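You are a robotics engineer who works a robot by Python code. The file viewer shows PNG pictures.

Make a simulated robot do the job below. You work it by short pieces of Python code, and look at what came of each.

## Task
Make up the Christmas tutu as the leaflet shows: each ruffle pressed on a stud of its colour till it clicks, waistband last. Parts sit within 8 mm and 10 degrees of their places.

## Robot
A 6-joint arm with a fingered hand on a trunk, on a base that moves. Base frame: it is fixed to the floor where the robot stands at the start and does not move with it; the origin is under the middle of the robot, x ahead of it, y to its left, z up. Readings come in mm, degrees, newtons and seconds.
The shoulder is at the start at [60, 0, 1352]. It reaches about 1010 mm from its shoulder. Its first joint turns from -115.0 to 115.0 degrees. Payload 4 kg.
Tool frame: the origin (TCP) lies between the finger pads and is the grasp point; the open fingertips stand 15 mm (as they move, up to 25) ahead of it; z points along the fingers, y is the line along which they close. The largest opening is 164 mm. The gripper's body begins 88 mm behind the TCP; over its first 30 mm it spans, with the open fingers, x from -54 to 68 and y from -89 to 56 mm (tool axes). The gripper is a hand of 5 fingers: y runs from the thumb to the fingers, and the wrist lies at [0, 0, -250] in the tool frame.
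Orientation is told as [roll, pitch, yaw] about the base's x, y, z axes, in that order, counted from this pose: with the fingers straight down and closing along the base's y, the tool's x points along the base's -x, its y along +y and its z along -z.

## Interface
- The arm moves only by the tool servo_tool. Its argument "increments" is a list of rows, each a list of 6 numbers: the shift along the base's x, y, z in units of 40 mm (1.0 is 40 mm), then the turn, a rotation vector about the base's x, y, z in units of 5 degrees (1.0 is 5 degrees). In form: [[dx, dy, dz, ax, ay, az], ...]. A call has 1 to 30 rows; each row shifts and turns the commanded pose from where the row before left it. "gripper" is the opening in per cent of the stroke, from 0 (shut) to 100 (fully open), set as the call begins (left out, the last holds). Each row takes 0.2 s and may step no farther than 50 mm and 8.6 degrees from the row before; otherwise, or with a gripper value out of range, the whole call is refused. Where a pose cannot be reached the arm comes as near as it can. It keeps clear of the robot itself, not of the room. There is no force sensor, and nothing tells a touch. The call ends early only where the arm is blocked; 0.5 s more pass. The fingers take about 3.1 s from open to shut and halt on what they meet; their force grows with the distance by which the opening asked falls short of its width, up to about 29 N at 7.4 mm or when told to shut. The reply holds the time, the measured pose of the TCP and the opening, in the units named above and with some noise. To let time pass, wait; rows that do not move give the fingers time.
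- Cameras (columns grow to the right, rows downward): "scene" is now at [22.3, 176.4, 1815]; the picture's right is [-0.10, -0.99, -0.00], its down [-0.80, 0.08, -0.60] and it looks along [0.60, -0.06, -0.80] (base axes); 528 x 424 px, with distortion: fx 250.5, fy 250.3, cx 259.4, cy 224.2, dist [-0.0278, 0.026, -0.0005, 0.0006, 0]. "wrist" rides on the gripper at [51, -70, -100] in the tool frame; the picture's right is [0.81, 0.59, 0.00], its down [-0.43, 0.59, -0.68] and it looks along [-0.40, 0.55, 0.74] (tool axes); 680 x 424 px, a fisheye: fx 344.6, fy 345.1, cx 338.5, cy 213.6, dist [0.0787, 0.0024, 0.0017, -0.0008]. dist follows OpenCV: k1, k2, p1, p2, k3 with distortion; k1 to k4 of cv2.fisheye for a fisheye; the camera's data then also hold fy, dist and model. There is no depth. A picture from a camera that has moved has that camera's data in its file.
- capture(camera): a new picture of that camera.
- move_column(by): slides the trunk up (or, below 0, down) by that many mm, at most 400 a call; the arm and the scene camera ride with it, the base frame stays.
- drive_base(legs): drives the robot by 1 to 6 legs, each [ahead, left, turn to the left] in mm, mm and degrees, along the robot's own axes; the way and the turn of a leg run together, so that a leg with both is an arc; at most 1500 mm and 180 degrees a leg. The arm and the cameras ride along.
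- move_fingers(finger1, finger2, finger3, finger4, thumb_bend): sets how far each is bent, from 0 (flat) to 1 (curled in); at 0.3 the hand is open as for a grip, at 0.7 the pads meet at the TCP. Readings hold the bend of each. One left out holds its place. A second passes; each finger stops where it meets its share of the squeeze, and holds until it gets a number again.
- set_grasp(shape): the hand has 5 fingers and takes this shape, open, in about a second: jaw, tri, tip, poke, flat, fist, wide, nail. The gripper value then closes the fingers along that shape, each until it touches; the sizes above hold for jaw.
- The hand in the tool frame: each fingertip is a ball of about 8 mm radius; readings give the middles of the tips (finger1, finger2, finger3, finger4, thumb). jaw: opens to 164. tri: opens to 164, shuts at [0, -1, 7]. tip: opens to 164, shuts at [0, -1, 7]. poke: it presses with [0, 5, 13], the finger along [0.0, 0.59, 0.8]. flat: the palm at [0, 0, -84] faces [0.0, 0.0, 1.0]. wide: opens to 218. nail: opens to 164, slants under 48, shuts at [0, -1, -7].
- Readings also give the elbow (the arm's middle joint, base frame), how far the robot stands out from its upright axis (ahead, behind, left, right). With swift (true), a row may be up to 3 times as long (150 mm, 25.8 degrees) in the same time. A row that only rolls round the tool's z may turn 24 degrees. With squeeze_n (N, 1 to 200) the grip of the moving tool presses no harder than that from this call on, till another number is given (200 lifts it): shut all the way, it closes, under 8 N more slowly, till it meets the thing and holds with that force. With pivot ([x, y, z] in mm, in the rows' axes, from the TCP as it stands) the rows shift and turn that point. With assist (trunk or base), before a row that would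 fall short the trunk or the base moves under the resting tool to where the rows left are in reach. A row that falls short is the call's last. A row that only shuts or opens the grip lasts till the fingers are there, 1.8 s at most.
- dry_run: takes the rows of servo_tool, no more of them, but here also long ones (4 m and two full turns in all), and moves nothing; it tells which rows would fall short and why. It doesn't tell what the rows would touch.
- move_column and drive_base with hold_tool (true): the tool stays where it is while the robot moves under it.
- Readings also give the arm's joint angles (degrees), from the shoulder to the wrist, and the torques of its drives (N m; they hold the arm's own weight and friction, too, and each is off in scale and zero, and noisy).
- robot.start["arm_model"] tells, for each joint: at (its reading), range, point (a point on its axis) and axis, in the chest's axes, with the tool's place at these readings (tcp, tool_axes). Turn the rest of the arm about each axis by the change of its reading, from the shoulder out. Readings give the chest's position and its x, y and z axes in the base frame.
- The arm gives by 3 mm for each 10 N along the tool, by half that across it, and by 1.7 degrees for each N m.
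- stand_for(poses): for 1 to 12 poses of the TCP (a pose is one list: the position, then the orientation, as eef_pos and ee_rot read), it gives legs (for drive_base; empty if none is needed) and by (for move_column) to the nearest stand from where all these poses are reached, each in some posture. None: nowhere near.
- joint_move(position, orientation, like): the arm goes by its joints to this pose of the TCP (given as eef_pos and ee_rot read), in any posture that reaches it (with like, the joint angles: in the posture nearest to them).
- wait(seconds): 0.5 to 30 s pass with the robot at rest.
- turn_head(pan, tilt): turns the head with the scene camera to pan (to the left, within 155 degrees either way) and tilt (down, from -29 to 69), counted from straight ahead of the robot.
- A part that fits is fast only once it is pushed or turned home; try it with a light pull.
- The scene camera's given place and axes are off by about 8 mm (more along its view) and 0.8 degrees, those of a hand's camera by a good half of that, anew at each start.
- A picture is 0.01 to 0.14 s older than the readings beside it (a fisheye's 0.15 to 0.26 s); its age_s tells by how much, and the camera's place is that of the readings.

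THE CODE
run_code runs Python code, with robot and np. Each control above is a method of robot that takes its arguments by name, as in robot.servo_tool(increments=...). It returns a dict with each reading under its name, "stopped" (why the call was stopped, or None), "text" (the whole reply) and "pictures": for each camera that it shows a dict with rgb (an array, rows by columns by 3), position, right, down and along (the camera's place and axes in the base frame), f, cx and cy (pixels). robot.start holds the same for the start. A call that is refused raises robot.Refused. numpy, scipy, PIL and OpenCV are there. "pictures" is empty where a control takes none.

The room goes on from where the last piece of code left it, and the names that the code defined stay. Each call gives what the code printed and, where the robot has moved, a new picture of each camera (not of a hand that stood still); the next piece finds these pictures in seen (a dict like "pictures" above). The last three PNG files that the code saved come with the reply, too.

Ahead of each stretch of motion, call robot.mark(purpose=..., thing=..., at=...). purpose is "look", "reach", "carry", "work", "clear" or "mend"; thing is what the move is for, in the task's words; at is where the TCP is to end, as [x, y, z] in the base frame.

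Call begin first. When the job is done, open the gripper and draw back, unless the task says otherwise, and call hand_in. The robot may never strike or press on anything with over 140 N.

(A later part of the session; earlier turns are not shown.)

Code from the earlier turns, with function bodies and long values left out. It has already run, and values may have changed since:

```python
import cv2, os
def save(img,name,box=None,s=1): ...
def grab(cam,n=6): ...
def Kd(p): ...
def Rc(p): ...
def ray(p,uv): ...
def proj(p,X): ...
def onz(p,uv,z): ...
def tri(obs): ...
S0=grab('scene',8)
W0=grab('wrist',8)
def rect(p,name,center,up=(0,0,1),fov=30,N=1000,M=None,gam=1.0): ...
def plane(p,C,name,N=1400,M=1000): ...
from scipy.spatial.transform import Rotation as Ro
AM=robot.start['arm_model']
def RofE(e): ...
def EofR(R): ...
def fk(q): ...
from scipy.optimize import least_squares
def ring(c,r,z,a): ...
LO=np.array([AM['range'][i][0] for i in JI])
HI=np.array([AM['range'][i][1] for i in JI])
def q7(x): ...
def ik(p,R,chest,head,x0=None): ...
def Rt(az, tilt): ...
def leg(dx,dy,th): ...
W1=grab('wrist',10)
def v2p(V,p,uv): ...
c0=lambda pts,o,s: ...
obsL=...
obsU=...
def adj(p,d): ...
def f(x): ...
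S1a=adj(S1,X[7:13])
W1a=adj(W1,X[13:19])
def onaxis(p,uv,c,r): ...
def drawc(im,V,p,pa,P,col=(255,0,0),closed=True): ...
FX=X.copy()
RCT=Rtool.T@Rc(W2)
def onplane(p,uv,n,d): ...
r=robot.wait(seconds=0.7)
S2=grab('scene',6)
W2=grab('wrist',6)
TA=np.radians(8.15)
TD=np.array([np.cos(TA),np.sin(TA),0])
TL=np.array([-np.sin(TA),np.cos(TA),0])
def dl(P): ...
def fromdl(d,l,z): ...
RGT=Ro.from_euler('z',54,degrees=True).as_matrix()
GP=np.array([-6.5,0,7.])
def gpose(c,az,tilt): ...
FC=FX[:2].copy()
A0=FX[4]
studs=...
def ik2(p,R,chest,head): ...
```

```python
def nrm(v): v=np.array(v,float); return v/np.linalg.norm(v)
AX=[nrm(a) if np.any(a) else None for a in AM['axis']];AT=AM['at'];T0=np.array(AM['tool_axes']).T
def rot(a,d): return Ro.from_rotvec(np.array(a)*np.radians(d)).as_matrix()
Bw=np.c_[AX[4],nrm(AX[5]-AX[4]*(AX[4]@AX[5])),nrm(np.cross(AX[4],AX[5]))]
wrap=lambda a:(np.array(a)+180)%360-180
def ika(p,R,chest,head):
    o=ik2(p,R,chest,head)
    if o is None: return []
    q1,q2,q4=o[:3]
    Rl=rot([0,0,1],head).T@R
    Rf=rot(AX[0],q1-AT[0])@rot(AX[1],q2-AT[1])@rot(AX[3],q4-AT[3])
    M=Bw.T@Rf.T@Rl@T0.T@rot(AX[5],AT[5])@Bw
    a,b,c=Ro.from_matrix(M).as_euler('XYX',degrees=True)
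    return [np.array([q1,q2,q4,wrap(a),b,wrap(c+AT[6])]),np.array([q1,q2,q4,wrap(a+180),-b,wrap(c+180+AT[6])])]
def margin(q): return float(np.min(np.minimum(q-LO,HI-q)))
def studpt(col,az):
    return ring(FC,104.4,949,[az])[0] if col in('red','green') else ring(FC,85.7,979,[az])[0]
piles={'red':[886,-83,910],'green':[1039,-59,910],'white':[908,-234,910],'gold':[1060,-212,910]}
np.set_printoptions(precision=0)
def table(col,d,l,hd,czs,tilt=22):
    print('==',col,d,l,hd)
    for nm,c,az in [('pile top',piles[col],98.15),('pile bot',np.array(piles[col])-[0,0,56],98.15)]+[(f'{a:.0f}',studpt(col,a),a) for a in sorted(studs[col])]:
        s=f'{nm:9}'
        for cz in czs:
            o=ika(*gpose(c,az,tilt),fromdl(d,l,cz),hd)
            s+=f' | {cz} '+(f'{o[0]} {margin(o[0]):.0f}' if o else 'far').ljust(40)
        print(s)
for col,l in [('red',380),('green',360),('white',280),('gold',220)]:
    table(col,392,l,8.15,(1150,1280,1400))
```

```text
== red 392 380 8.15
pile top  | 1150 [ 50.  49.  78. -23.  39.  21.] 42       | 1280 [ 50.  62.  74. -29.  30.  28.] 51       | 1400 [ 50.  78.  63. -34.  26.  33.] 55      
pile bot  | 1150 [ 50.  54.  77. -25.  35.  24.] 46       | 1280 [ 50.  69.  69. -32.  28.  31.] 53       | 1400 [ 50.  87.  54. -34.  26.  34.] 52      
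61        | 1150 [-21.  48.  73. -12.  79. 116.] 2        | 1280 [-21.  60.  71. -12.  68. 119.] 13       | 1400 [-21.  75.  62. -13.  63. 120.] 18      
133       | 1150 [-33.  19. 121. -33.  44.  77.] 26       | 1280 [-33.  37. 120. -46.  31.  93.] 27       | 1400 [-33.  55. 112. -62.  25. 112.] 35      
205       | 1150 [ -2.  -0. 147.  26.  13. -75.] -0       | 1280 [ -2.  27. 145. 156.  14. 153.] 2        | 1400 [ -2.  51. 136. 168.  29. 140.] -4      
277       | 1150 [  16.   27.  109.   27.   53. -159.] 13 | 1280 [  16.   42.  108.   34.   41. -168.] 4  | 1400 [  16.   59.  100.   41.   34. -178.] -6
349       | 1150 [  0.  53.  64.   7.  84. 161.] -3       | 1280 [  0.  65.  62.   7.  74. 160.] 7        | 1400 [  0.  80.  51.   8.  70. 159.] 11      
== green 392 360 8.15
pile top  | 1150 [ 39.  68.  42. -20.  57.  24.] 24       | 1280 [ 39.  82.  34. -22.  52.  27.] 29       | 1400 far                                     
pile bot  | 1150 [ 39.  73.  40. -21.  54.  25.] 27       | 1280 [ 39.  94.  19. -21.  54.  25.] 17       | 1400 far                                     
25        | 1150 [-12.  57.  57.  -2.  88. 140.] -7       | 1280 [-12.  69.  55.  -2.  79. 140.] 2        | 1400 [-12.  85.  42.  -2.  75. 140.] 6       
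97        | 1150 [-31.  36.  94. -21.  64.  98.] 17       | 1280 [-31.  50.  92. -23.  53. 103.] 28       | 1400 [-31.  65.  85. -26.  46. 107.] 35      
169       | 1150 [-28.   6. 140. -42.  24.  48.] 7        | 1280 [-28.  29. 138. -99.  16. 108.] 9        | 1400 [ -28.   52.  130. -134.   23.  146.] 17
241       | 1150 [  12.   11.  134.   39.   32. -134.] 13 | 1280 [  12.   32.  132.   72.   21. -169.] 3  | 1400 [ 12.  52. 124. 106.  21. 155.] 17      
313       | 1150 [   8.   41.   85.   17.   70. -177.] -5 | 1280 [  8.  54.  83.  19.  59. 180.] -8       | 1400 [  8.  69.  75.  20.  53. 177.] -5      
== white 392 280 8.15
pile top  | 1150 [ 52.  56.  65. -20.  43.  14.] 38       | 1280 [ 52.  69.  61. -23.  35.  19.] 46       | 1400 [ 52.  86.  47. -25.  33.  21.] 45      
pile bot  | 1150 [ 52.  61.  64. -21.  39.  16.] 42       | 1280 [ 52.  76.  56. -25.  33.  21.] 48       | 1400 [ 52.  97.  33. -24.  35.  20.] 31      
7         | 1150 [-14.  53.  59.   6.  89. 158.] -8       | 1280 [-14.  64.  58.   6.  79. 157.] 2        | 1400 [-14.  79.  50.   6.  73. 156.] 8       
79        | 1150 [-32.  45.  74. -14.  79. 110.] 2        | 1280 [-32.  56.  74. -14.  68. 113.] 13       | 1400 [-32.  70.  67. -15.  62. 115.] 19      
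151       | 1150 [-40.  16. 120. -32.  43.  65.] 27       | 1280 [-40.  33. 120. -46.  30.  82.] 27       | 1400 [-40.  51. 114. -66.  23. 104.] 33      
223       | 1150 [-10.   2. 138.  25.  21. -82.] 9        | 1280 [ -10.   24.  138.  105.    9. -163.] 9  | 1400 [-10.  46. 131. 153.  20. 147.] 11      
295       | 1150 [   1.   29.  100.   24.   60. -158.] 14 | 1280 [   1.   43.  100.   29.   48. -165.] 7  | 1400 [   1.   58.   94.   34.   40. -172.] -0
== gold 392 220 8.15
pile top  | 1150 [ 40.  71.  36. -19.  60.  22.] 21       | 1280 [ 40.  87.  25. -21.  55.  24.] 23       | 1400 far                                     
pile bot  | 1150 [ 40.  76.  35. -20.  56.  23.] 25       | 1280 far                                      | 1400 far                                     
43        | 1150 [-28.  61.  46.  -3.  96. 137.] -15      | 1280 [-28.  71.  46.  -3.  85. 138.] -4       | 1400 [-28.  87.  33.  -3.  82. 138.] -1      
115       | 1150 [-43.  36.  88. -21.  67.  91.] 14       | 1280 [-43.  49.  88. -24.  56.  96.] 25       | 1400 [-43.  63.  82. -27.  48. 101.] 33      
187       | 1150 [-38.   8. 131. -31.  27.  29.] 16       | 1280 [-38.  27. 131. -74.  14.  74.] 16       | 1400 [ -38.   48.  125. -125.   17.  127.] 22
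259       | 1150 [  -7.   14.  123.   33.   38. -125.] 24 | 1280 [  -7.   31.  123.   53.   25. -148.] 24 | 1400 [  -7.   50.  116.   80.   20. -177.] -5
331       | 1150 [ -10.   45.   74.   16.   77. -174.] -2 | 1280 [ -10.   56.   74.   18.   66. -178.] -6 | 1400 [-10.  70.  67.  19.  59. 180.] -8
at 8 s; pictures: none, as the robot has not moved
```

```python
from scipy.spatial.transform import Slerp
from scipy.interpolate import PchipInterpolator
np.set_printoptions(precision=1)
last=r
def cur(): return np.array(last['eef_pos'],float),RofE(last['ee_rot'])
def gcur():
    p,R=cur();G=R@RGT.T;return p+G@GP,G
def gang(G):
    y=G[:,1];x=np.cross([0,0,-1.],y)*-1
    az=np.degrees(np.arctan2(x[1],x[0]));u=np.array([np.cos(np.radians(az)),np.sin(np.radians(az)),0])
    return az,np.degrees(np.arctan2(-G[2,0],G[:,0]@u)),np.degrees(np.arcsin(y[2]))
def show(r=None):
    r=r or last;c,G=gcur()
    print('t',r['time'],'stop',r['stopped'],'pinch',c,'az,tilt,roll',np.array(gang(G)),'q',r['joint angles'],'bend',r['bend'],'open',r['opening'])
def rows_from(poses,start=None):
    p,R=start or cur();rows=[]
    for q,Q in poses:
        rows.append([*((q-p)/40),*(np.degrees(Ro.from_matrix(Q@R.T).as_rotvec())/5)]);p,R=q,Q
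    return [[float(v) for v in row] for row in rows]
def gpath(wps,vmax=40,amax=8.0,ease=True):
    # wps: list of (pinch xyz, az, tilt), az unwrapped; starts at the present pose
    c,G=gcur();az,ti,ro=gang(G);az=az+360*np.round((wps[0][1]-az)/360)
    W=np.array([[*c,az,ti]]+[[*w[0],w[1],w[2]] for w in wps],float)
    dW=np.diff(W,axis=0);seg=np.maximum(np.linalg.norm(dW[:,:3],axis=1)/vmax,np.hypot(dW[:,3],dW[:,4])/amax)+1e-6
    s=np.r_[0,np.cumsum(seg)];F=PchipInterpolator(s,W)
    ss=np.linspace(0,s[-1],600);D=F(ss);dd=np.diff(D,axis=0)
    L=np.r_[0,np.cumsum(np.maximum(np.linalg.norm(dd[:,:3],axis=1)/vmax,np.hypot(dd[:,3],dd[:,4])/amax)+1e-9)]
    n=max(1,int(np.ceil(L[-1]+(1.1 if ease else 0))))
    w=np.ones(n)
    if ease and n>2: w[0]=0.5;w[-1]=0.4
    u=np.cumsum(w)/w.sum()*L[-1]
    return [gpose(v[:3],v[3],v[4]) for v in F(np.interp(u,L,ss))]
def run(rows,settle=2,**kw):
    global last
    rows=list(rows)+[[0.]*6]*settle
    for i in range(0,len(rows),30):
        last=robot.servo_tool(increments=rows[i:i+30],**kw)
        if last['stopped']: print('STOPPED',last['stopped']);break
    return last
def go(wps,purpose=None,thing=None,settle=2,vmax=40,amax=8.0,**kw):
    ps=gpath(wps,vmax,amax)
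    if purpose: robot.mark(purpose=purpose,thing=thing,at=[float(v) for v in ps[-1][0]])
    return run(rows_from(ps),settle,**kw)
def look(n=6):
    p=grab('wrist',n);p['tcp'],p['R']=cur();p['q']=last['joint angles'];return p
W2['tcp'],W2['R']=cur()
show()
tgt=gpose(fromdl(850,-110,1095),190,0)
robot.mark(purpose='reach',thing='red ruffle',at=[float(v) for v in tgt[0]])
last=robot.drive_base(legs=[[30,51,0]],hold_tool=True);show();print(last['robot x, y, heading'],dl(last['chest position']))
last=robot.move_column(by=-68);show()
go([(fromdl(850,-110,1085),190,0)]);show();print(dl(last['chest position']))
WA=look()
```

```text
t 8.3 stop None pinch [ 863.9   86.8 1153.1] az,tilt,roll [-117.8    0.1    0.1] q [39.9, 34.1, 0.0, 92.8, 0.0, 53.2, -129.9] bend [0.19, 0.55, 1.0, 0.55, 0.25] open 108.4
t 10.4 stop None pinch [ 863.8   87.6 1153.3] az,tilt,roll [-117.8    0.1    0.1] q [45.6, 35.9, 0.0, 89.8, 0.0, 54.4, -135.6] bend [0.19, 0.55, 1.0, 0.55, 0.24] open 108.0
[332.1, 430.3, 8.1] [[ 391.4  378.6 1352.3]]
t 11.8 stop None pinch [ 863.9   87.  1085.6] az,tilt,roll [-117.8    0.1    0.1] q [45.6, 35.7, 0.0, 89.8, 0.0, 54.5, -135.6] bend [0.19, 0.55, 1.0, 0.55, 0.25] open 108.3
t 13.9 stop None pinch [ 857.2   11.8 1084.1] az,tilt,roll [-170.3   -0.2    0.3] q [51.3, 41.7, 0.0, 79.9, -0.1, 58.7, -88.8] bend [0.19, 0.55, 1.0, 0.55, 0.25] open 108.3
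[[ 391.2  378.9 1284.1]]
at 14 s; pictures: scene, wrist
```

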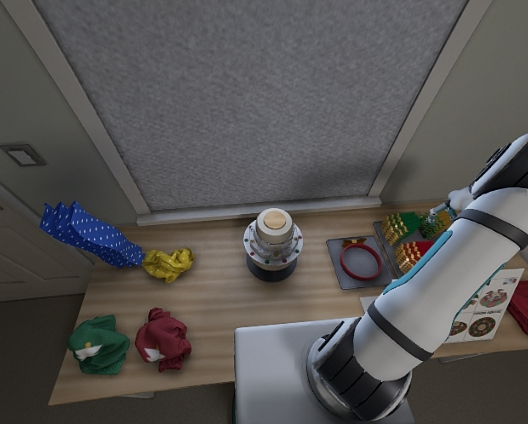

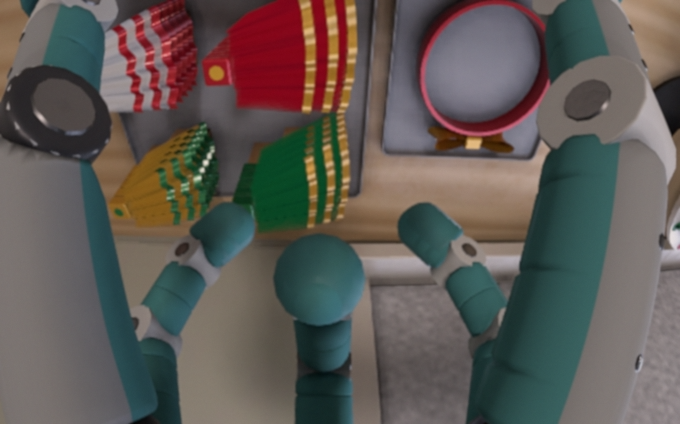

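```python
def g8(im,g=0.75): return (255*(im/255.)**g).astype(np.uint8)
save(g8(WA['rgb']),'a.png',(90,0,390,240),4.5)
go([(fromdl(860,-160,1055),143,6)]);show()
WB=look()
save(g8(WB['rgb']),'b.png',None,2)
```

```text
t 16.2 stop None pinch [ 873.5  -35.1 1055. ] az,tilt,roll [143.4   5.8  -0.6] q [53.1, 46.5, 0.0, 76.6, 0.5, 50.9, -44.5] bend [0.19, 0.55, 1.0, 0.55, 0.25] open 108.3
at 16 s; pictures: scene, wrist, a.png, b.png
```

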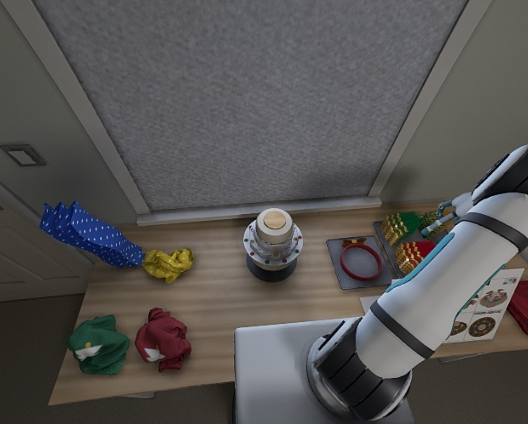

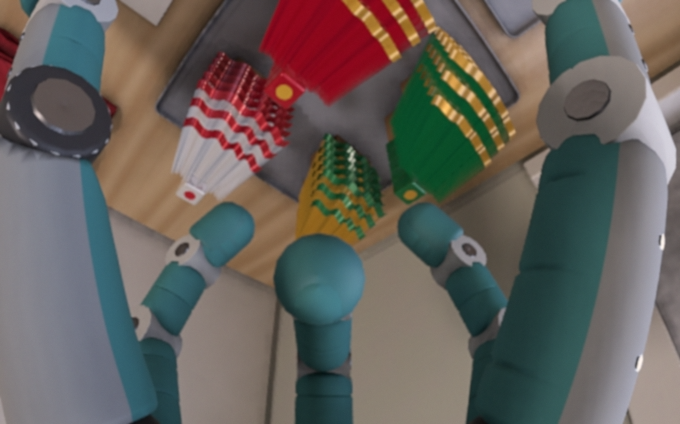

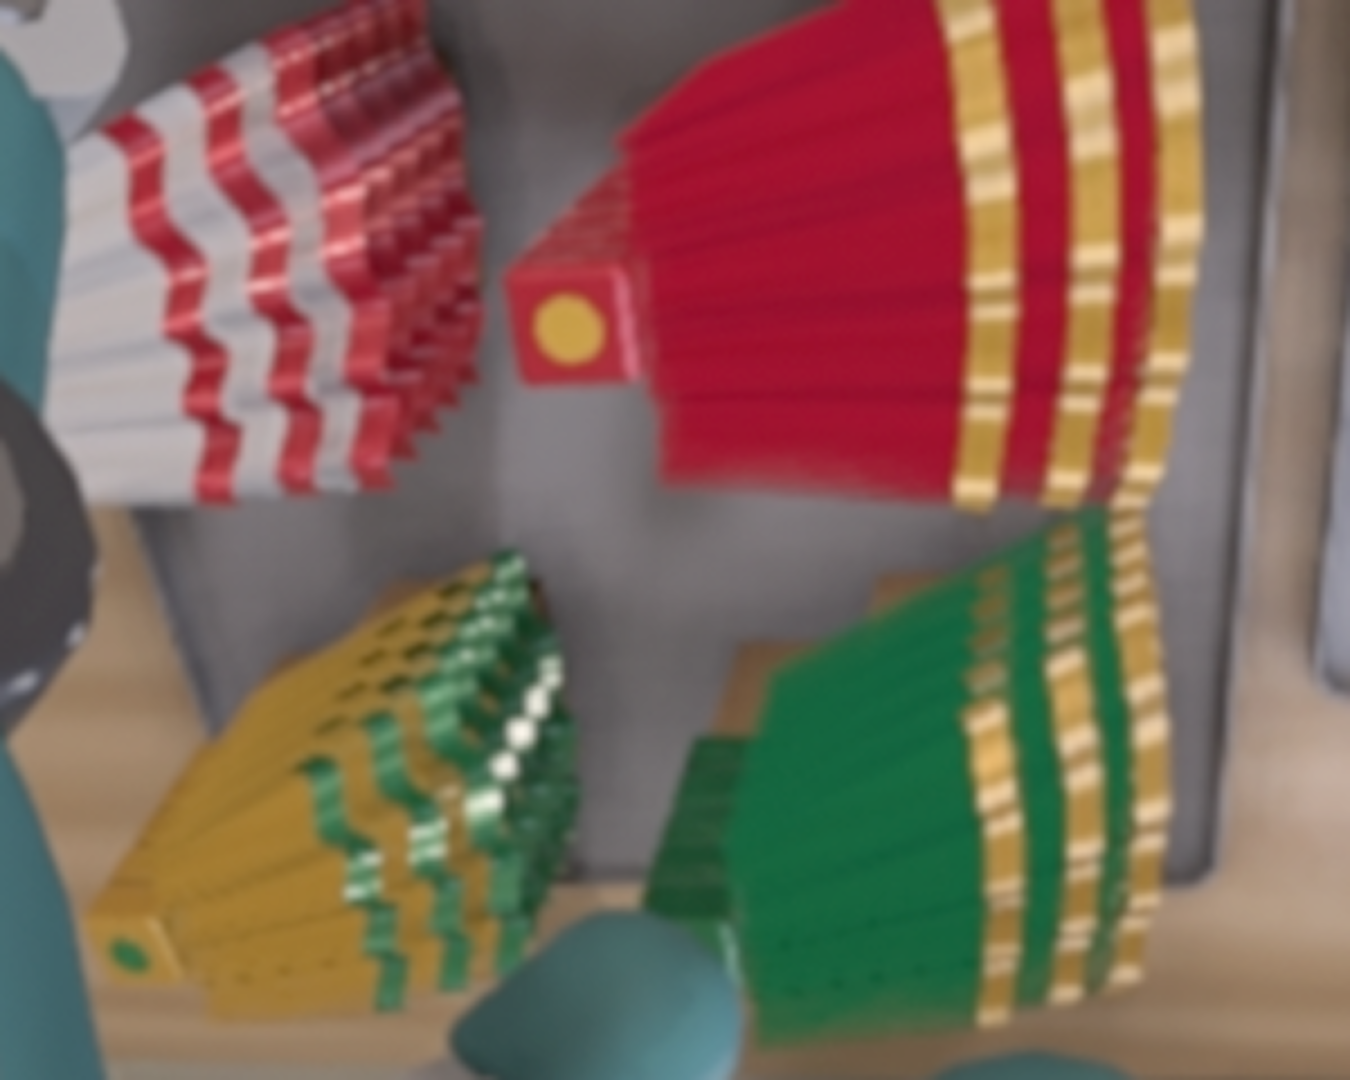

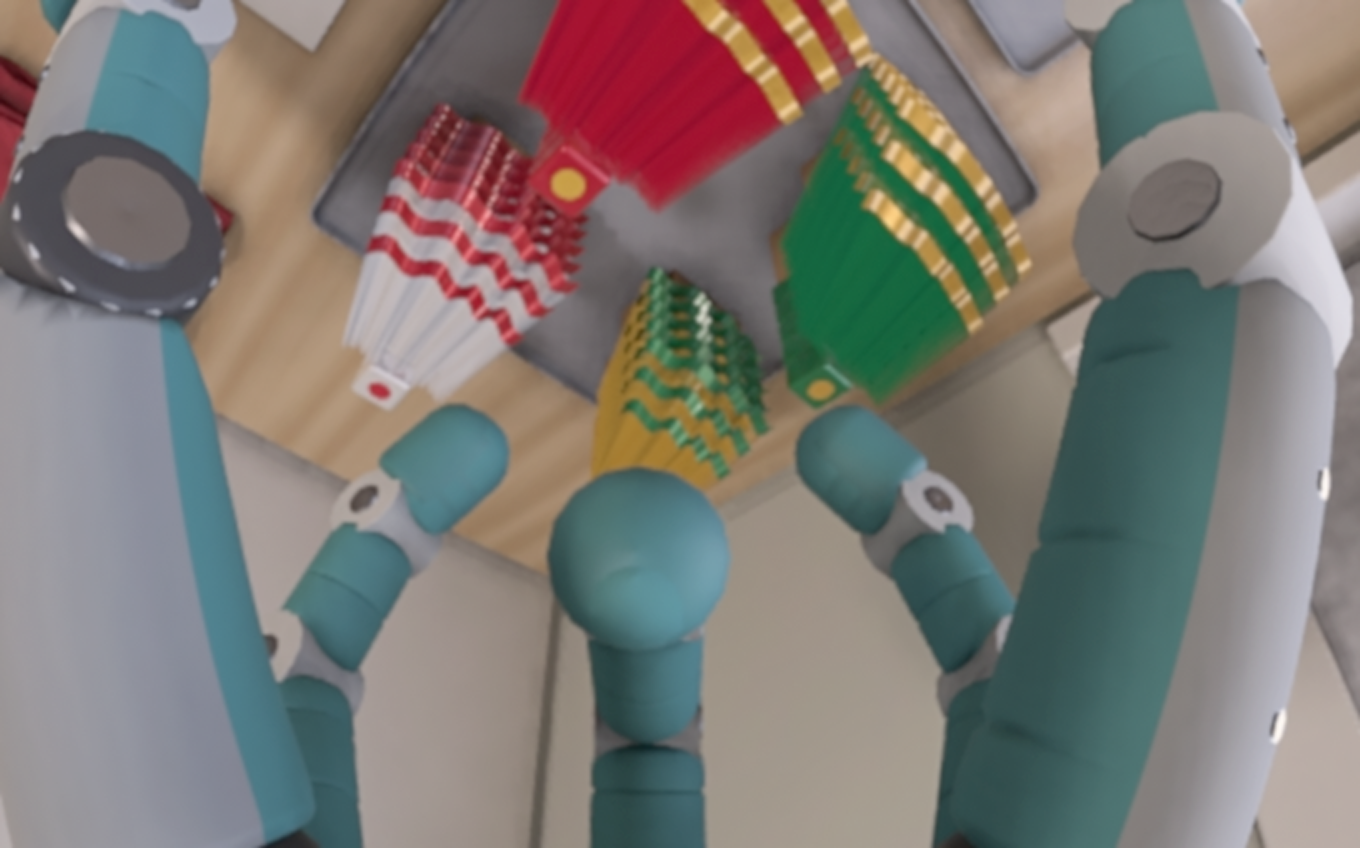

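```python
def blob(p,uv,rad,ch=None):
    im=p['rgb'].astype(float);u,v=uv
    for it in range(3):
        x0,y0=int(round(u)),int(round(v));R_=int(np.ceil(rad*1.5))+1
        ys,xs=np.mgrid[max(0,y0-R_):min(im.shape[0],y0+R_+1),max(0,x0-R_):min(im.shape[1],x0+R_+1)]
        a=im[ys,xs];dd=np.hypot(xs-u,ys-v)
        fg=np.median(a[dd<max(1.5,rad*0.4)],0);bg=np.median(a[(dd>rad*1.1)&(dd<rad*1.45)],0)
        d_=fg-bg;w=((a-bg)@d_)/(d_@d_);off=np.linalg.norm(a-bg-w[...,None]*d_,axis=2)/np.linalg.norm(d_)
        m=((w>0.5)&(off<0.4)&(dd<rad*1.45)).astype(np.uint8)
        n,lab=cv2.connectedComponents(m,connectivity=4);k=lab[np.unravel_index(np.argmin(dd+1e3*(m==0)),dd.shape)]
        m=cv2.dilate((lab==k).astype(np.uint8),np.ones((3,3),np.uint8))>0
        w=np.clip((w-0.25)*2,0,1)*m*(off<0.5)
        u,v=(w*xs).sum()/w.sum(),(w*ys).sum()/w.sum()
    return np.array([u,v]),np.sqrt(w.sum()/np.pi)
a=blob(WA,(216,73),8);b=blob(WB,(284,92),8);print(a,b)
P_,e=tri([(WA,a[0]),(WB,b[0])]);print(P_,e,dl(P_))
go([(P_+[0,0,80],98.15,18)]);show();print(last['fingertips'])
WC=look()
save(g8(WC['rgb']),'b.png',None,2)
```

```text
(array([216. ,  72.8]), np.float64(7.427139847737747)) (array([283.6,  91.9]), np.float64(8.000177636035023))
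[870.1 -86.8 918.8] [array([ 1.4, -2.9]), array([0.9, 3.3])] [[ 849.  -209.3  918.8]]
t 18.0 stop None pinch [870.3 -87.3 999.5] az,tilt,roll [97.9 18.4  0.2] q [51.7, 52.3, 0.0, 77.0, -18.5, 37.4, 16.2] bend [0.19, 0.55, 1.0, 0.55, 0.25] open 108.3
[[98.0, -31.7, 0.1], [22.7, 31.9, 7.6], [12.2, -16.9, -46.0], [-36.3, -11.5, 5.7], [0.1, -107.0, -1.7]]
at 18 s; pictures: scene, wrist, b.png
```

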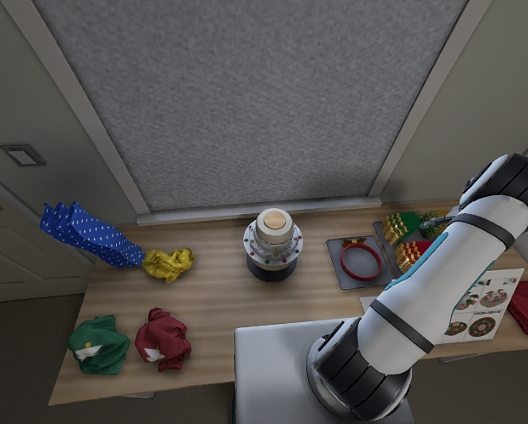

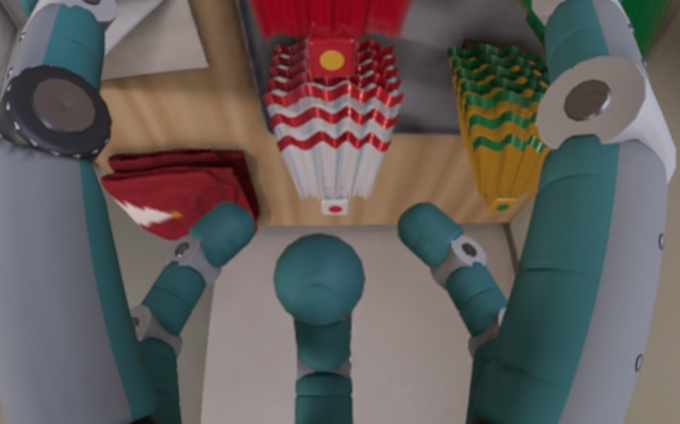

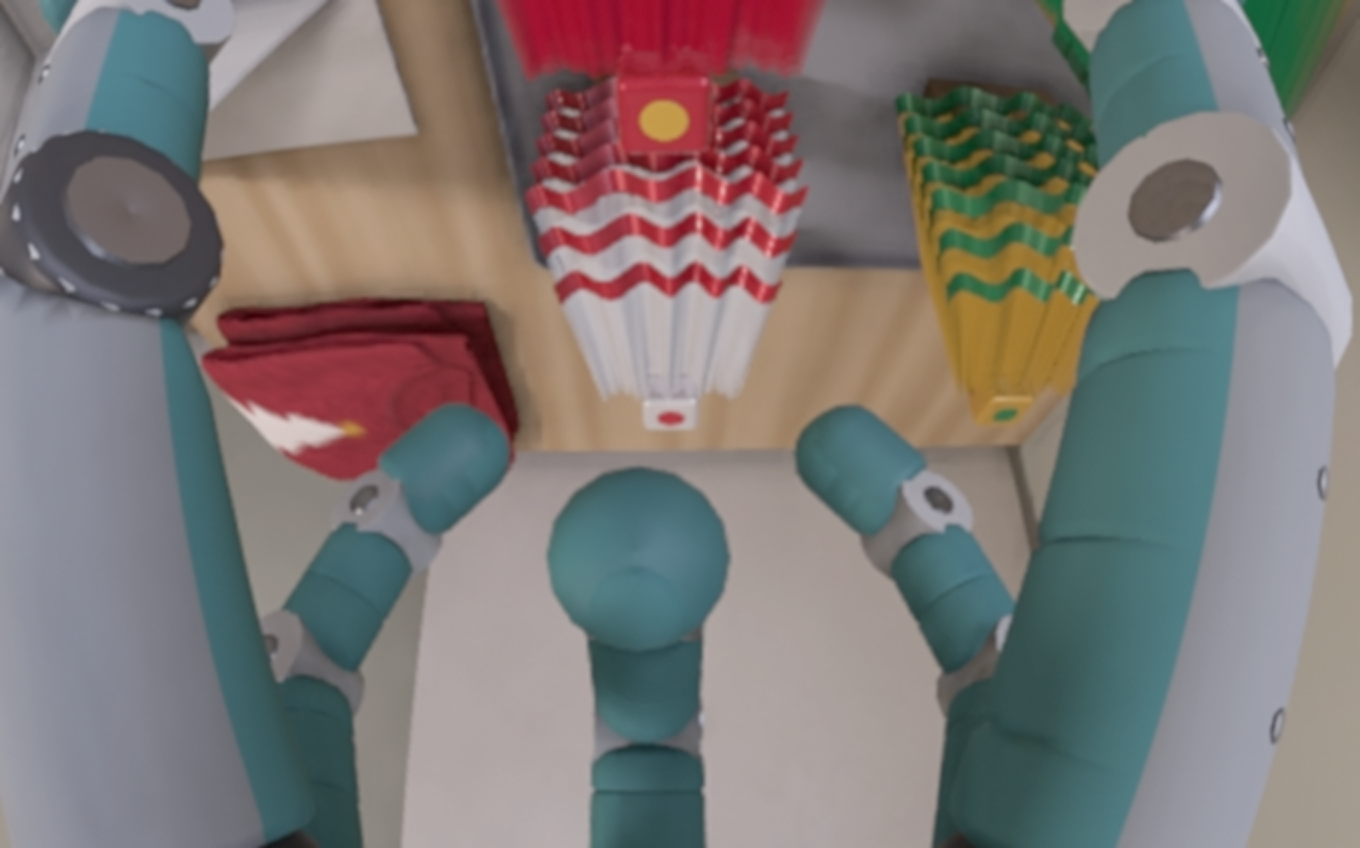

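```python
W0['tcp'],W0['R']=np.array([504.3,-372.0,1159.3]),RofE([0,0.1,0])
W1['tcp'],W1['R']=np.array([861.5,81.4,1160]),RofE([0.1,0,8.2])
for p in (W0,W1,W2,WA,WB,WC):
    print(p['R'].T@(p['position']-p['tcp']), np.round(np.degrees(Ro.from_matrix((p['R'].T@Rc(p)).T@RCT).as_rotvec()),2).tolist())
OB={'red':[(WA,blob(WA,(216,73),8)[0]),(WB,blob(WB,(284,92),8)[0]),(WC,blob(WC,(332,60),12)[0])],
'white':[(W0,blob(W0,(189,269.5),3)[0]),(WB,blob(WB,(189.5,195),5)[0]),(WC,blob(WC,(335,209),5.5)[0])],
'green':[(W2,blob(W2,(119,11),6)[0]),(WB,blob(WB,(410,195),6)[0]),(W1,None)][:2],
'gold':[(WA,blob(WA,(118,212),4)[0]),(WC,blob(WC,(502,207),5)[0])],
'bow':[(W2,np.array([320,130.5])),(WA,np.array([473.5,142.5]))],
'tray1':[(WA,np.array([358.5,194.5])),(WB,np.array([518,101])),(W2,np.array([202,95.5]))],
'tray2':[(WB,np.array([156.5,107])),(WC,np.array([270,132])),(W0,np.array([213.5,183]))],
'tray3':[(W2,np.array([347.5,180])),(WA,np.array([535,157.5]))],
'tray4':[(W2,np.array([255.5,80])),(WA,np.array([384,154])),(WB,np.array([514,35.5]))],
'prop':[(WB,np.array([157,25])),(WC,np.array([208,67])),(W0,np.array([273,194]))]}
for k,v in OB.items(): print(k,[np.round(u,1).tolist() for p,u in v])
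def ba(OB,extra=None,x0=None):
    keys=list(OB)
    def f(x):
        e=[x[:3]/4,x[3:6]/0.5]
        for i,k in enumerate(keys):
            for p,uv in OB[k]:
                sg=0.6 if k in('red','white','green','gold') else 1.2
                e.append((proj(adj(p,x[:6]),x[6+3*i:9+3*i])[0]-uv)/sg)
        if extra: e.append(extra(x))
        return np.concatenate(e)
    s=least_squares(f,np.r_[np.zeros(6),np.concatenate([tri(OB[k])[0] for k in keys])],loss='soft_l1',f_scale=1.5)
    C=np.linalg.inv(s.jac.T@s.jac);print('cal',np.round(s.x[:6],2).tolist(),'sd',np.round(np.sqrt(np.diag(C))[:6],2).tolist())
    for i,k in enumerate(keys): print(k,s.x[6+3*i:9+3*i],np.sqrt(np.diag(C))[6+3*i:9+3*i],[np.round(proj(adj(p,s.x[:6]),s.x[6+3*i:9+3*i])[0]-uv,1).tolist() for p,uv in OB[k]])
    return s.x[:6],{k:s.x[6+3*i:9+3*i] for i,k in enumerate(keys)}
CAL,PT=ba(OB)
CT=dict(WC);CT['position']=np.array([51.,-70,-100]);RCT=WC['R'].T@Rc(WC);CT['right'],CT['down'],CT['along']=RCT.T
print(proj(adj(CT,CAL),last['fingertips']))
im=cv2.resize(g8(WC['rgb']),None,fx=2,fy=2,interpolation=cv2.INTER_CUBIC)
for t_ in last['fingertips'][1:4]:
    uv=proj(adj(CT,CAL),t_)[0];cv2.circle(im,tuple(int(v) for v in uv*2+.5),int(2*345*8/np.linalg.norm(t_-adj(CT,CAL)['position'])),(255,255,0),1)
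save(im,'a.png')
```

```text
[ 49.5 -70.6 -99.2] [0.22, 0.06, 0.1]
[ 49.4 -69.8 -98. ] [0.07, -0.0, -0.13]
[ 49.5 -70.4 -99. ] [0.0, -0.01, -0.01]
[  50.6  -71.2 -100.7] [0.13, 0.04, 0.07]
[ 48.6 -68.9 -99.9] [0.19, 0.1, 0.01]
[ 50.4 -68.1 -98.9] [0.06, 0.12, 0.01]
red [[216.0, 72.8], [283.6, 91.9], [331.5, 59.8]]
white [[189.4, 270.4], [189.3, 195.0], [335.0, 208.8]]
green [[118.8, 10.9], [410.0, 194.6]]
gold [[118.3, 212.0], [502.2, 207.0]]
bow [[320.0, 130.5], [473.5, 142.5]]
tray1 [[358.5, 194.5], [518, 101], [202.0, 95.5]]
tray2 [[156.5, 107.0], [270, 132], [213.5, 183.0]]
tray3 [[347.5, 180.0], [535.0, 157.5]]
tray4 [[255.5, 80.0], [384, 154], [514.0, 35.5]]
prop [[157, 25], [208, 67], [273, 194]]
cal [5.21, 1.7, 4.01, 0.15, 0.74, -0.09] sd [1.28, 3.25, 2.41, 0.25, 0.17, 0.18]
red [873.6 -77.9 922.1] [0.9 1.  3.7] [[-0.9, 0.5], [0.4, -0.8], [-0.1, 0.1]]
white [ 896.8 -226.2  923.5] [0.7 1.5 3.7] [[0.6, -0.6], [0.1, -0.4], [0.3, 0.8]]
green [1020.8  -52.6  925.8] [3.6 1.6 6.9] [[-0.1, -0.2], [0.2, -0.0]]
gold [1047.9 -203.6  921.8] [2.8 2.5 4. ] [[0.0, 0.2], [-0.1, -0.1]]
bow [945.4 210.5 827.1] [ 5.1  6.5 13.8] [[0.4, 0.3], [-0.4, 0.1]]
tray1 [1065.4   86.4  815.6] [ 8.9  2.6 14.1] [[-1.4, 1.4], [-0.2, -1.0], [0.7, 0.5]]
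tray2 [ 827.8 -274.5  796.9] [1.1 1.9 4. ] [[-0.4, 0.1], [0.1, -0.4], [-0.3, 0.2]]
tray3 [949.9 311.6 822.5] [ 6.8 11.7 16.4] [[1.7, 0.8], [-1.7, 0.2]]
tray4 [983.3 104.  826.1] [ 6.   3.  13.5] [[0.0, 0.2], [1.2, -0.9], [-0.4, 1.2]]
prop [ 765.  -191.1  790.5] [1.2 1.6 4. ] [[-0.2, -0.4], [0.1, -0.1], [-0.8, 0.2]]
[[539.5 -33.1]
 [410.3 210.8]
 [311.3 258. ]
 [234.8 213. ]
 [ 85.1 -37. ]]
at 18 s; pictures: a.png
```

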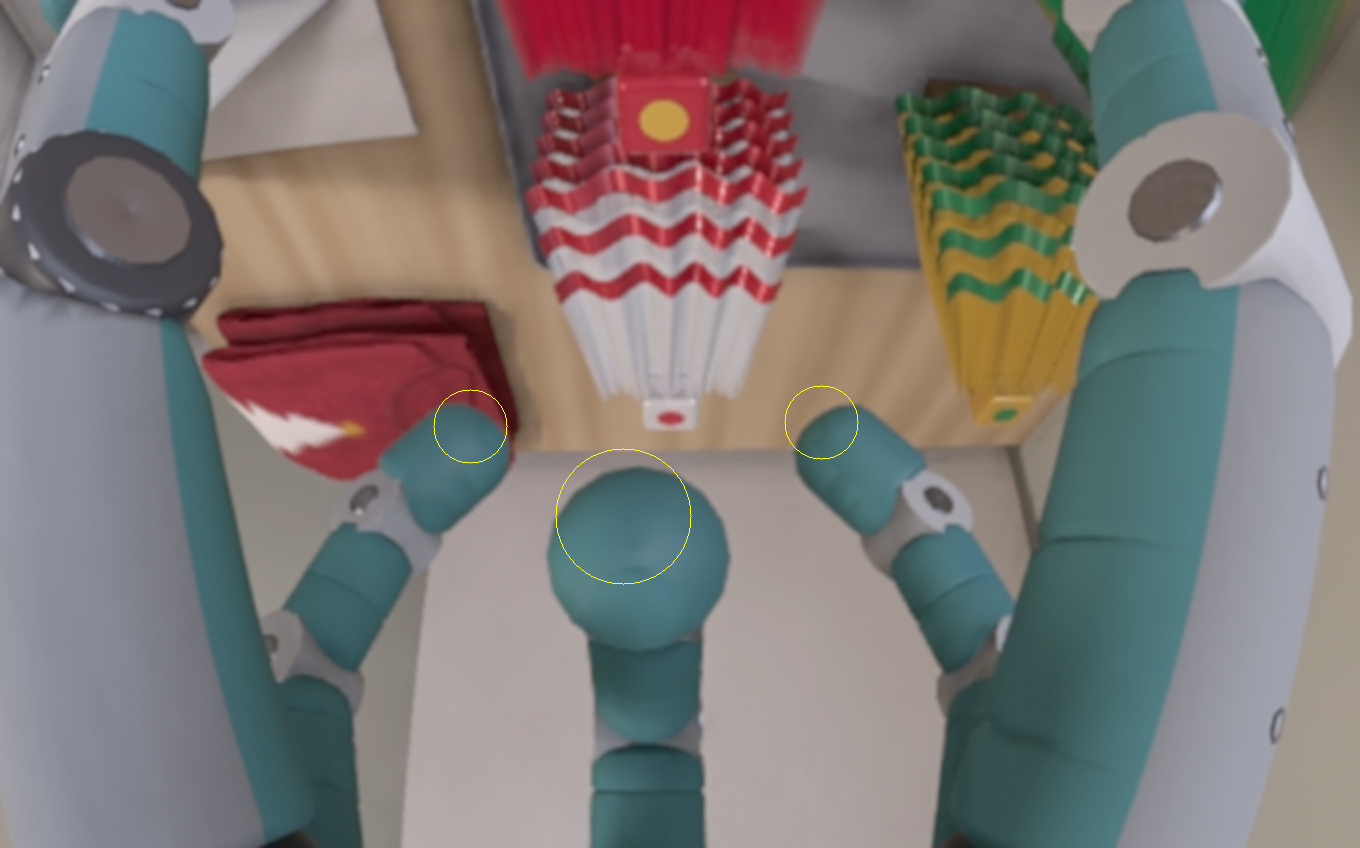

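```python
S3=grab('scene',8)
save(g8(W0['rgb']),'a.png',(140,170,310,350),7)
save(g8(S3['rgb']),'b.png',(315,195,455,300),10)
save(g8(S0['rgb']),'c.png',(205,150,345,255),10)
```

```text
at 18 s; pictures: a.png, b.png, c.png
```

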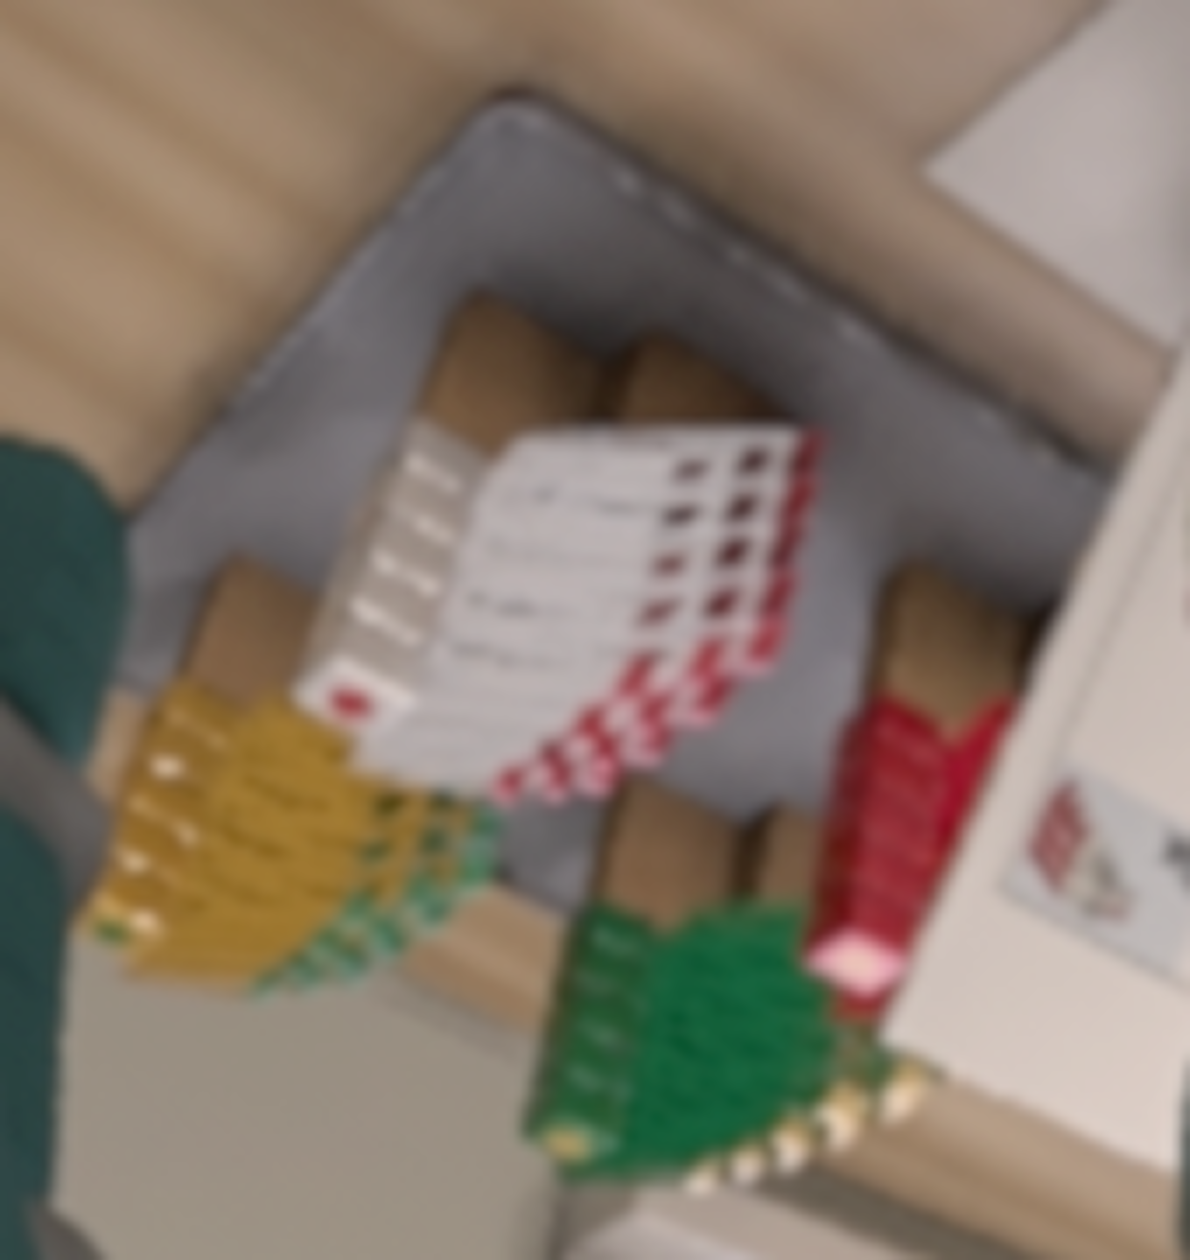

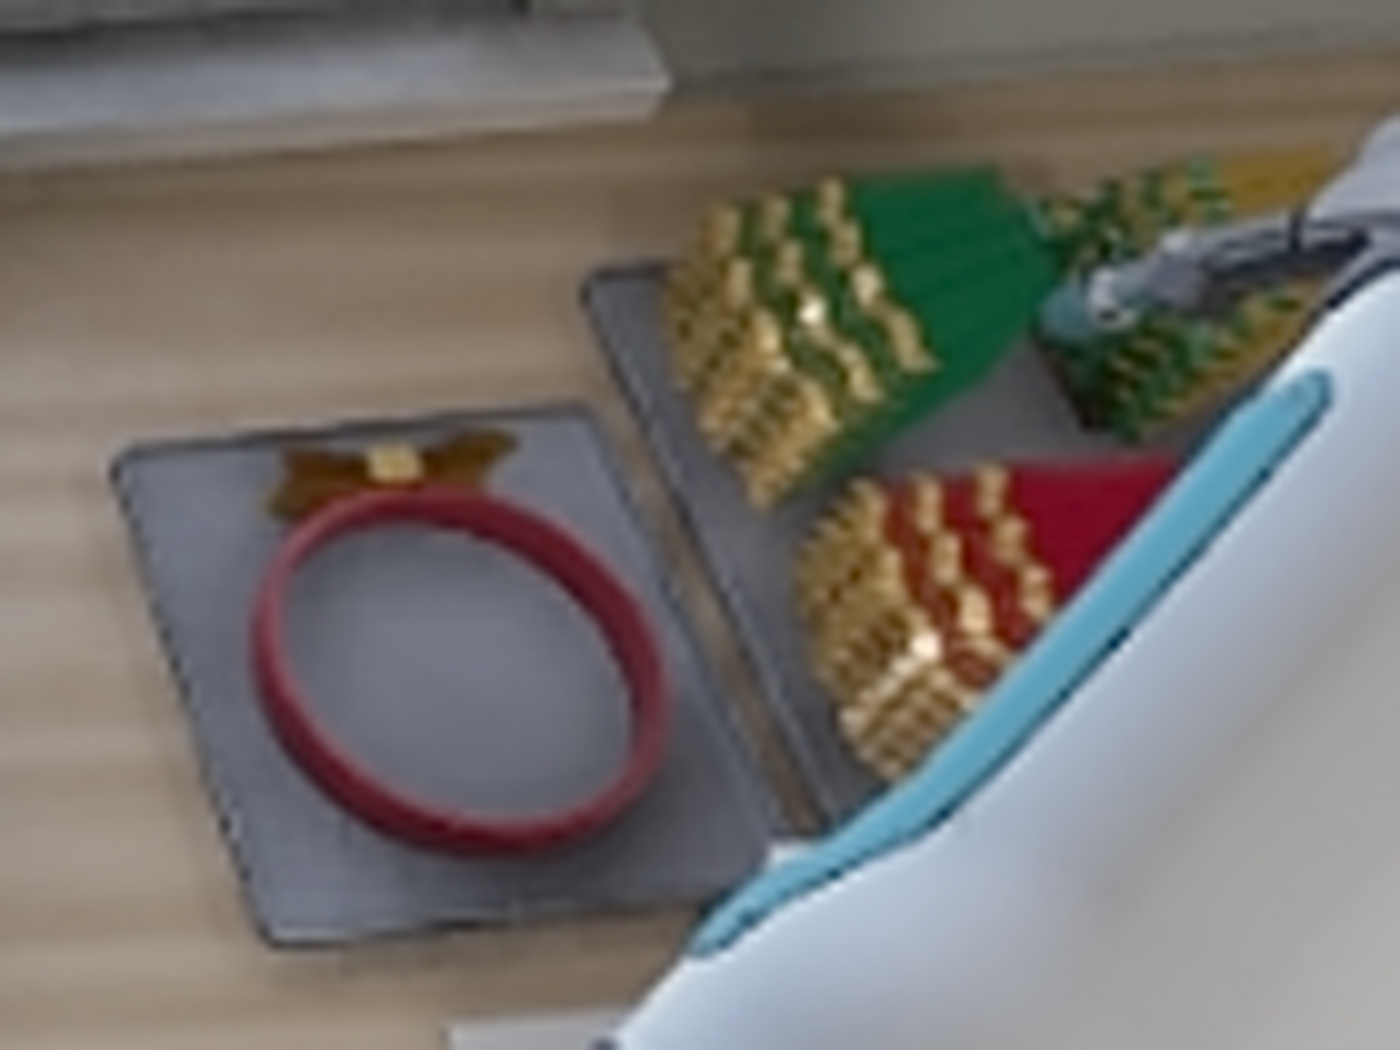

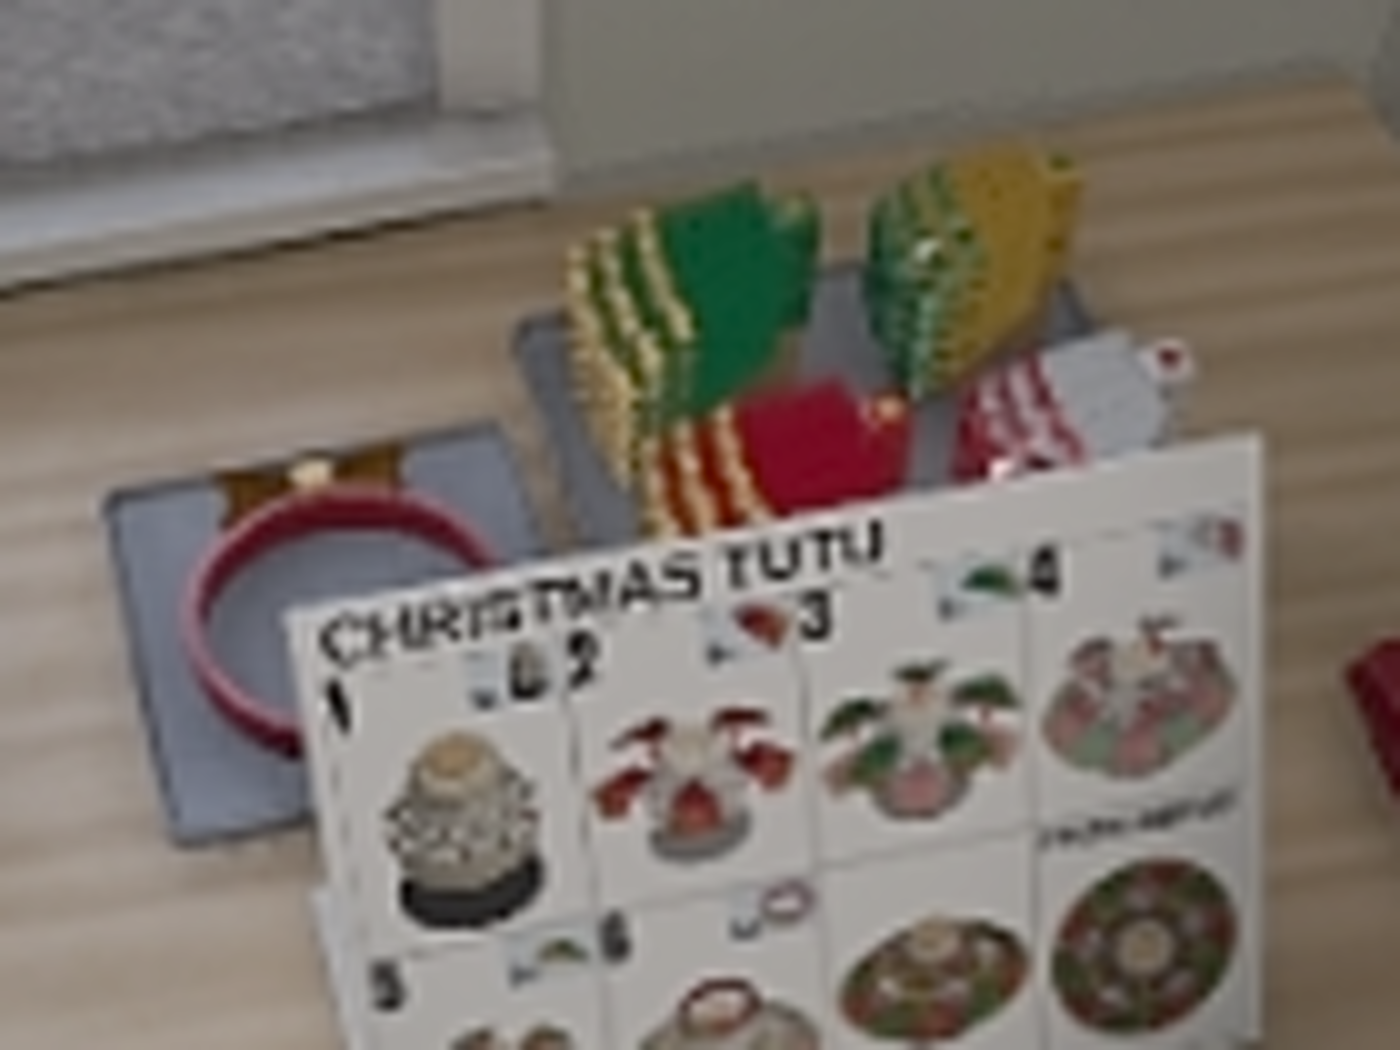

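```python
w0=lambda x,y:c0([(x,y)],[140,170],7)[0]
s0=lambda x,y:c0([(x,y)],[205,150],10)[0]
s3=lambda x,y:c0([(x,y)],[315,195],10)[0]
OB['red']+=[(W0,w0(858,965)),(S0,s0(888,410))]
OB['white']+=[(S0,s0(1168,357))]
OB['green']+=[(W0,w0(567,1142)),(S0,s0(790,210))]
OB['gold']+=[(W0,w0(112,930)),(S0,s0(1060,163))]
OB['bow']+=[(S0,s0(312,472)),(S3,s3(393,463))]
OB['tray1']+=[(S0,s0(515,325)),(S3,s3(582,277))]
OB['tray3']+=[(S0,s0(104,497)),(S3,s3(112,453))]
OB['tray4']+=[(S0,s0(503,425)),(S3,s3(588,405))]
OB['tray5']=[(S0,s0(175,846)),(S3,s3(272,945)),(W2,np.array([471.5,108]))]
OB['prop2']=[(S3,s3(448,1030)),(W2,np.array([479,58.5]))]
STO=[]  # stud observations: (picture, ring 'L'/'U', index k, pixel)
for rg,ob in(('L',obsL),('U',obsU)):
    for p,ks,uvs in ob:
        for k,uv in zip(ks,uvs): STO.append((p,rg,k,np.array(uv)))
def stud3(F,rg,k): return ring(F[:2],F[2],F[3],[F[4]+36*k])[0] if rg=='L' else ring(F[:2],F[5],F[6],[F[4]+18+36*k])[0]
def bigba(useeef=False,verbose=True,sp=0.8,sr=0.12,vw=None):
    keys=list(OB);views={}
    for k in keys:
        for p,uv in OB[k]: views.setdefault(id(p),p)
    for p,*_ in STO: views.setdefault(id(p),p)
    ids=list(views);nv=len(ids);o1=19;o2=o1+3*len(keys)
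    base={}
    for i in ids:
        p=views[i];q=dict(p)
        if useeef and p['model']=='fisheye':
            q['position']=p['tcp']+p['R']@[51,-70,-100]
        base[i]=q
    def cams(x): return {i:adj(base[i],(x[:6] if views[i]['model']=='fisheye' else x[6:12])+x[o2+6*j:o2+6*j+6]) for j,i in enumerate(ids)}
    ft=np.array([[22.7,31.9,7.6],[-36.3,-11.5,5.7],[12.2,-16.9,-46.0]])
    def f(x):
        C=cams(x);e=[x[:3]/4,x[3:6]/0.5,x[6:9]/8,x[9:12]/0.8,(x[o2:].reshape(-1,6)/[sp,sp,sp,sr,sr,sr]).ravel()]
        u=proj(adj(CT,x[:6]),ft);e.append([((u[0,0]+u[1,0])/2-326.5)/1.5,(u[2,0]-319.3)/2.5])
        for i,k in enumerate(keys):
            for p,uv in OB[k]:
                sg=(0.4 if not k.startswith(('tray','prop','bow')) else 0.9)*(1 if p['model']=='fisheye' else 0.7)
                e.append((proj(C[id(p)],x[o1+3*i:o1+3*i+3])[0]-uv)/sg)
        for p,rg,k,uv in STO: e.append((proj(C[id(p)],stud3(x[12:19],rg,k))[0]-uv)/(0.5 if p['model']=='fisheye' else 0.3))
        return np.concatenate(e)
    x0=np.r_[CAL,FX[7:13],FX[:7],np.concatenate([tri(OB[k])[0] for k in keys]),np.zeros(6*nv)]
    s=least_squares(f,x0,loss='soft_l1',f_scale=1.5,max_nfev=25)
    sd=np.sqrt(np.diag(np.linalg.inv(s.jac.T@s.jac)));x=s.x;C=cams(x)
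    print('cost',round(s.cost,1),'cal',np.round(x[:6],2).tolist(),'sd',np.round(sd[:6],2).tolist());print('scene',x[6:12],'form',x[12:19],sd[12:19])
    if verbose:
        for i,k in enumerate(keys): print(k,x[o1+3*i:o1+3*i+3],sd[o1+3*i:o1+3*i+3],[np.round(proj(C[id(p)],x[o1+3*i:o1+3*i+3])[0]-uv,1).tolist() for p,uv in OB[k]])
        print(x[o2:].reshape(-1,6))
    return x[:6],x[6:12],x[12:19],{k:x[o1+3*i:o1+3*i+3] for i,k in enumerate(keys)}
_=bigba(True,False);print(_[3]['red'])
CAL,SCAL,FF,PT=bigba()
```

```text
cost 33.9 cal [3.6, -1.09, 6.64, 0.17, 0.83, -0.22] sd [0.62, 2.93, 2.44, 0.16, 0.17, 0.14]
scene [ 3.6 -1.9 -4.3 -0.4 -0.  -0.6] form [857.9 575.6 103.4 945.4  96.7  84.9 975.5] [2.2 2.9 0.6 4.5 0.3 0.7 4.4]
[872.3 -77.3 918.9]
cost 34.8 cal [3.49, -0.88, 5.51, 0.17, 0.88, -0.22] sd [0.61, 2.87, 2.41, 0.16, 0.17, 0.14]
scene [ 4.  -1.7 -4.4 -0.4  0.  -0.6] form [858.8 574.8 103.4 944.9  96.7  84.9 974.9] [2.2 2.9 0.6 4.4 0.3 0.7 4.3]
red [872.6 -78.7 919.4] [0.7 1.  3.8] [[-0.1, -0.0], [0.1, 0.1], [-0.0, 0.0], [0.2, -0.1], [-0.1, 0.0]]
white [ 896.2 -226.8  920.4] [0.8 1.3 3.7] [[0.4, -0.2], [-0.0, -0.1], [0.3, 0.2], [0.1, 0.0]]
green [1023.7  -53.7  918.3] [1.5 1.1 4. ] [[0.0, -0.3], [0.4, 0.0], [-0.0, -0.0], [0.2, -0.0]]
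gold [1046.8 -203.3  919.7] [1.3 1.4 3.8] [[0.3, 0.1], [-0.2, 0.0], [-0.2, 0.1], [-0.0, 0.0]]
bow [945.2 210.8 821.7] [2.2 2.1 5.3] [[0.2, -0.1], [-0.1, 0.3], [0.0, 0.2], [-0.0, 0.0]]
tray1 [1074.8   89.5  797.2] [4.  1.6 6.4] [[-0.9, 0.7], [-0.4, -1.3], [0.2, 0.9], [0.2, -0.0], [0.2, -0.2]]
tray2 [ 827.1 -275.6  793.7] [1.2 1.7 4.1] [[-0.5, 0.3], [-0.0, -0.8], [-0.4, 0.3]]
tray3 [957.1 326.9 799.5] [2.7 2.8 5.5] [[0.6, 1.9], [-1.5, -0.1], [-0.2, 0.3], [0.4, 0.3]]
tray4 [990.3 107.8 806.3] [2.9 1.6 6.1] [[-0.5, 0.7], [1.7, -2.0], [-0.7, 1.1], [-0.6, -0.4], [0.3, 0.3]]
prop [ 764.  -192.4  787.1] [1.2 1.5 4.1] [[-0.4, -0.2], [0.0, -0.4], [-0.8, 0.2]]
tray5 [731.4 289.  793. ] [2.1 2.4 5.3] [[-0.1, -0.4], [-0.5, -0.4], [0.3, -0.6]]
prop2 [700.  221.2 788.4] [2.  2.2 5.5] [[-0.1, -0.1], [0.1, -0.1]]
[[-0.1 -0.1  0.4  0.  -0.  -0. ]
 [ 0.5 -0.2 -0.   0.  -0.  -0. ]
 [ 0.3  0.6  0.2 -0.   0.   0. ]
 [ 0.2 -0.3  0.2  0.1  0.  -0. ]
 [-0.2  0.1 -0.1 -0.  -0.1  0. ]
 [ 0.6  0.  -0.4 -0.1  0.1  0. ]
 [ 0.1 -0.  -0.   0.   0.1  0. ]
 [ 0.1 -0.   0.1 -0.   0.  -0. ]
 [-0.1 -0.1 -0.1 -0.  -0.   0. ]]
at 18 s; pictures: none, as the robot has not moved
```

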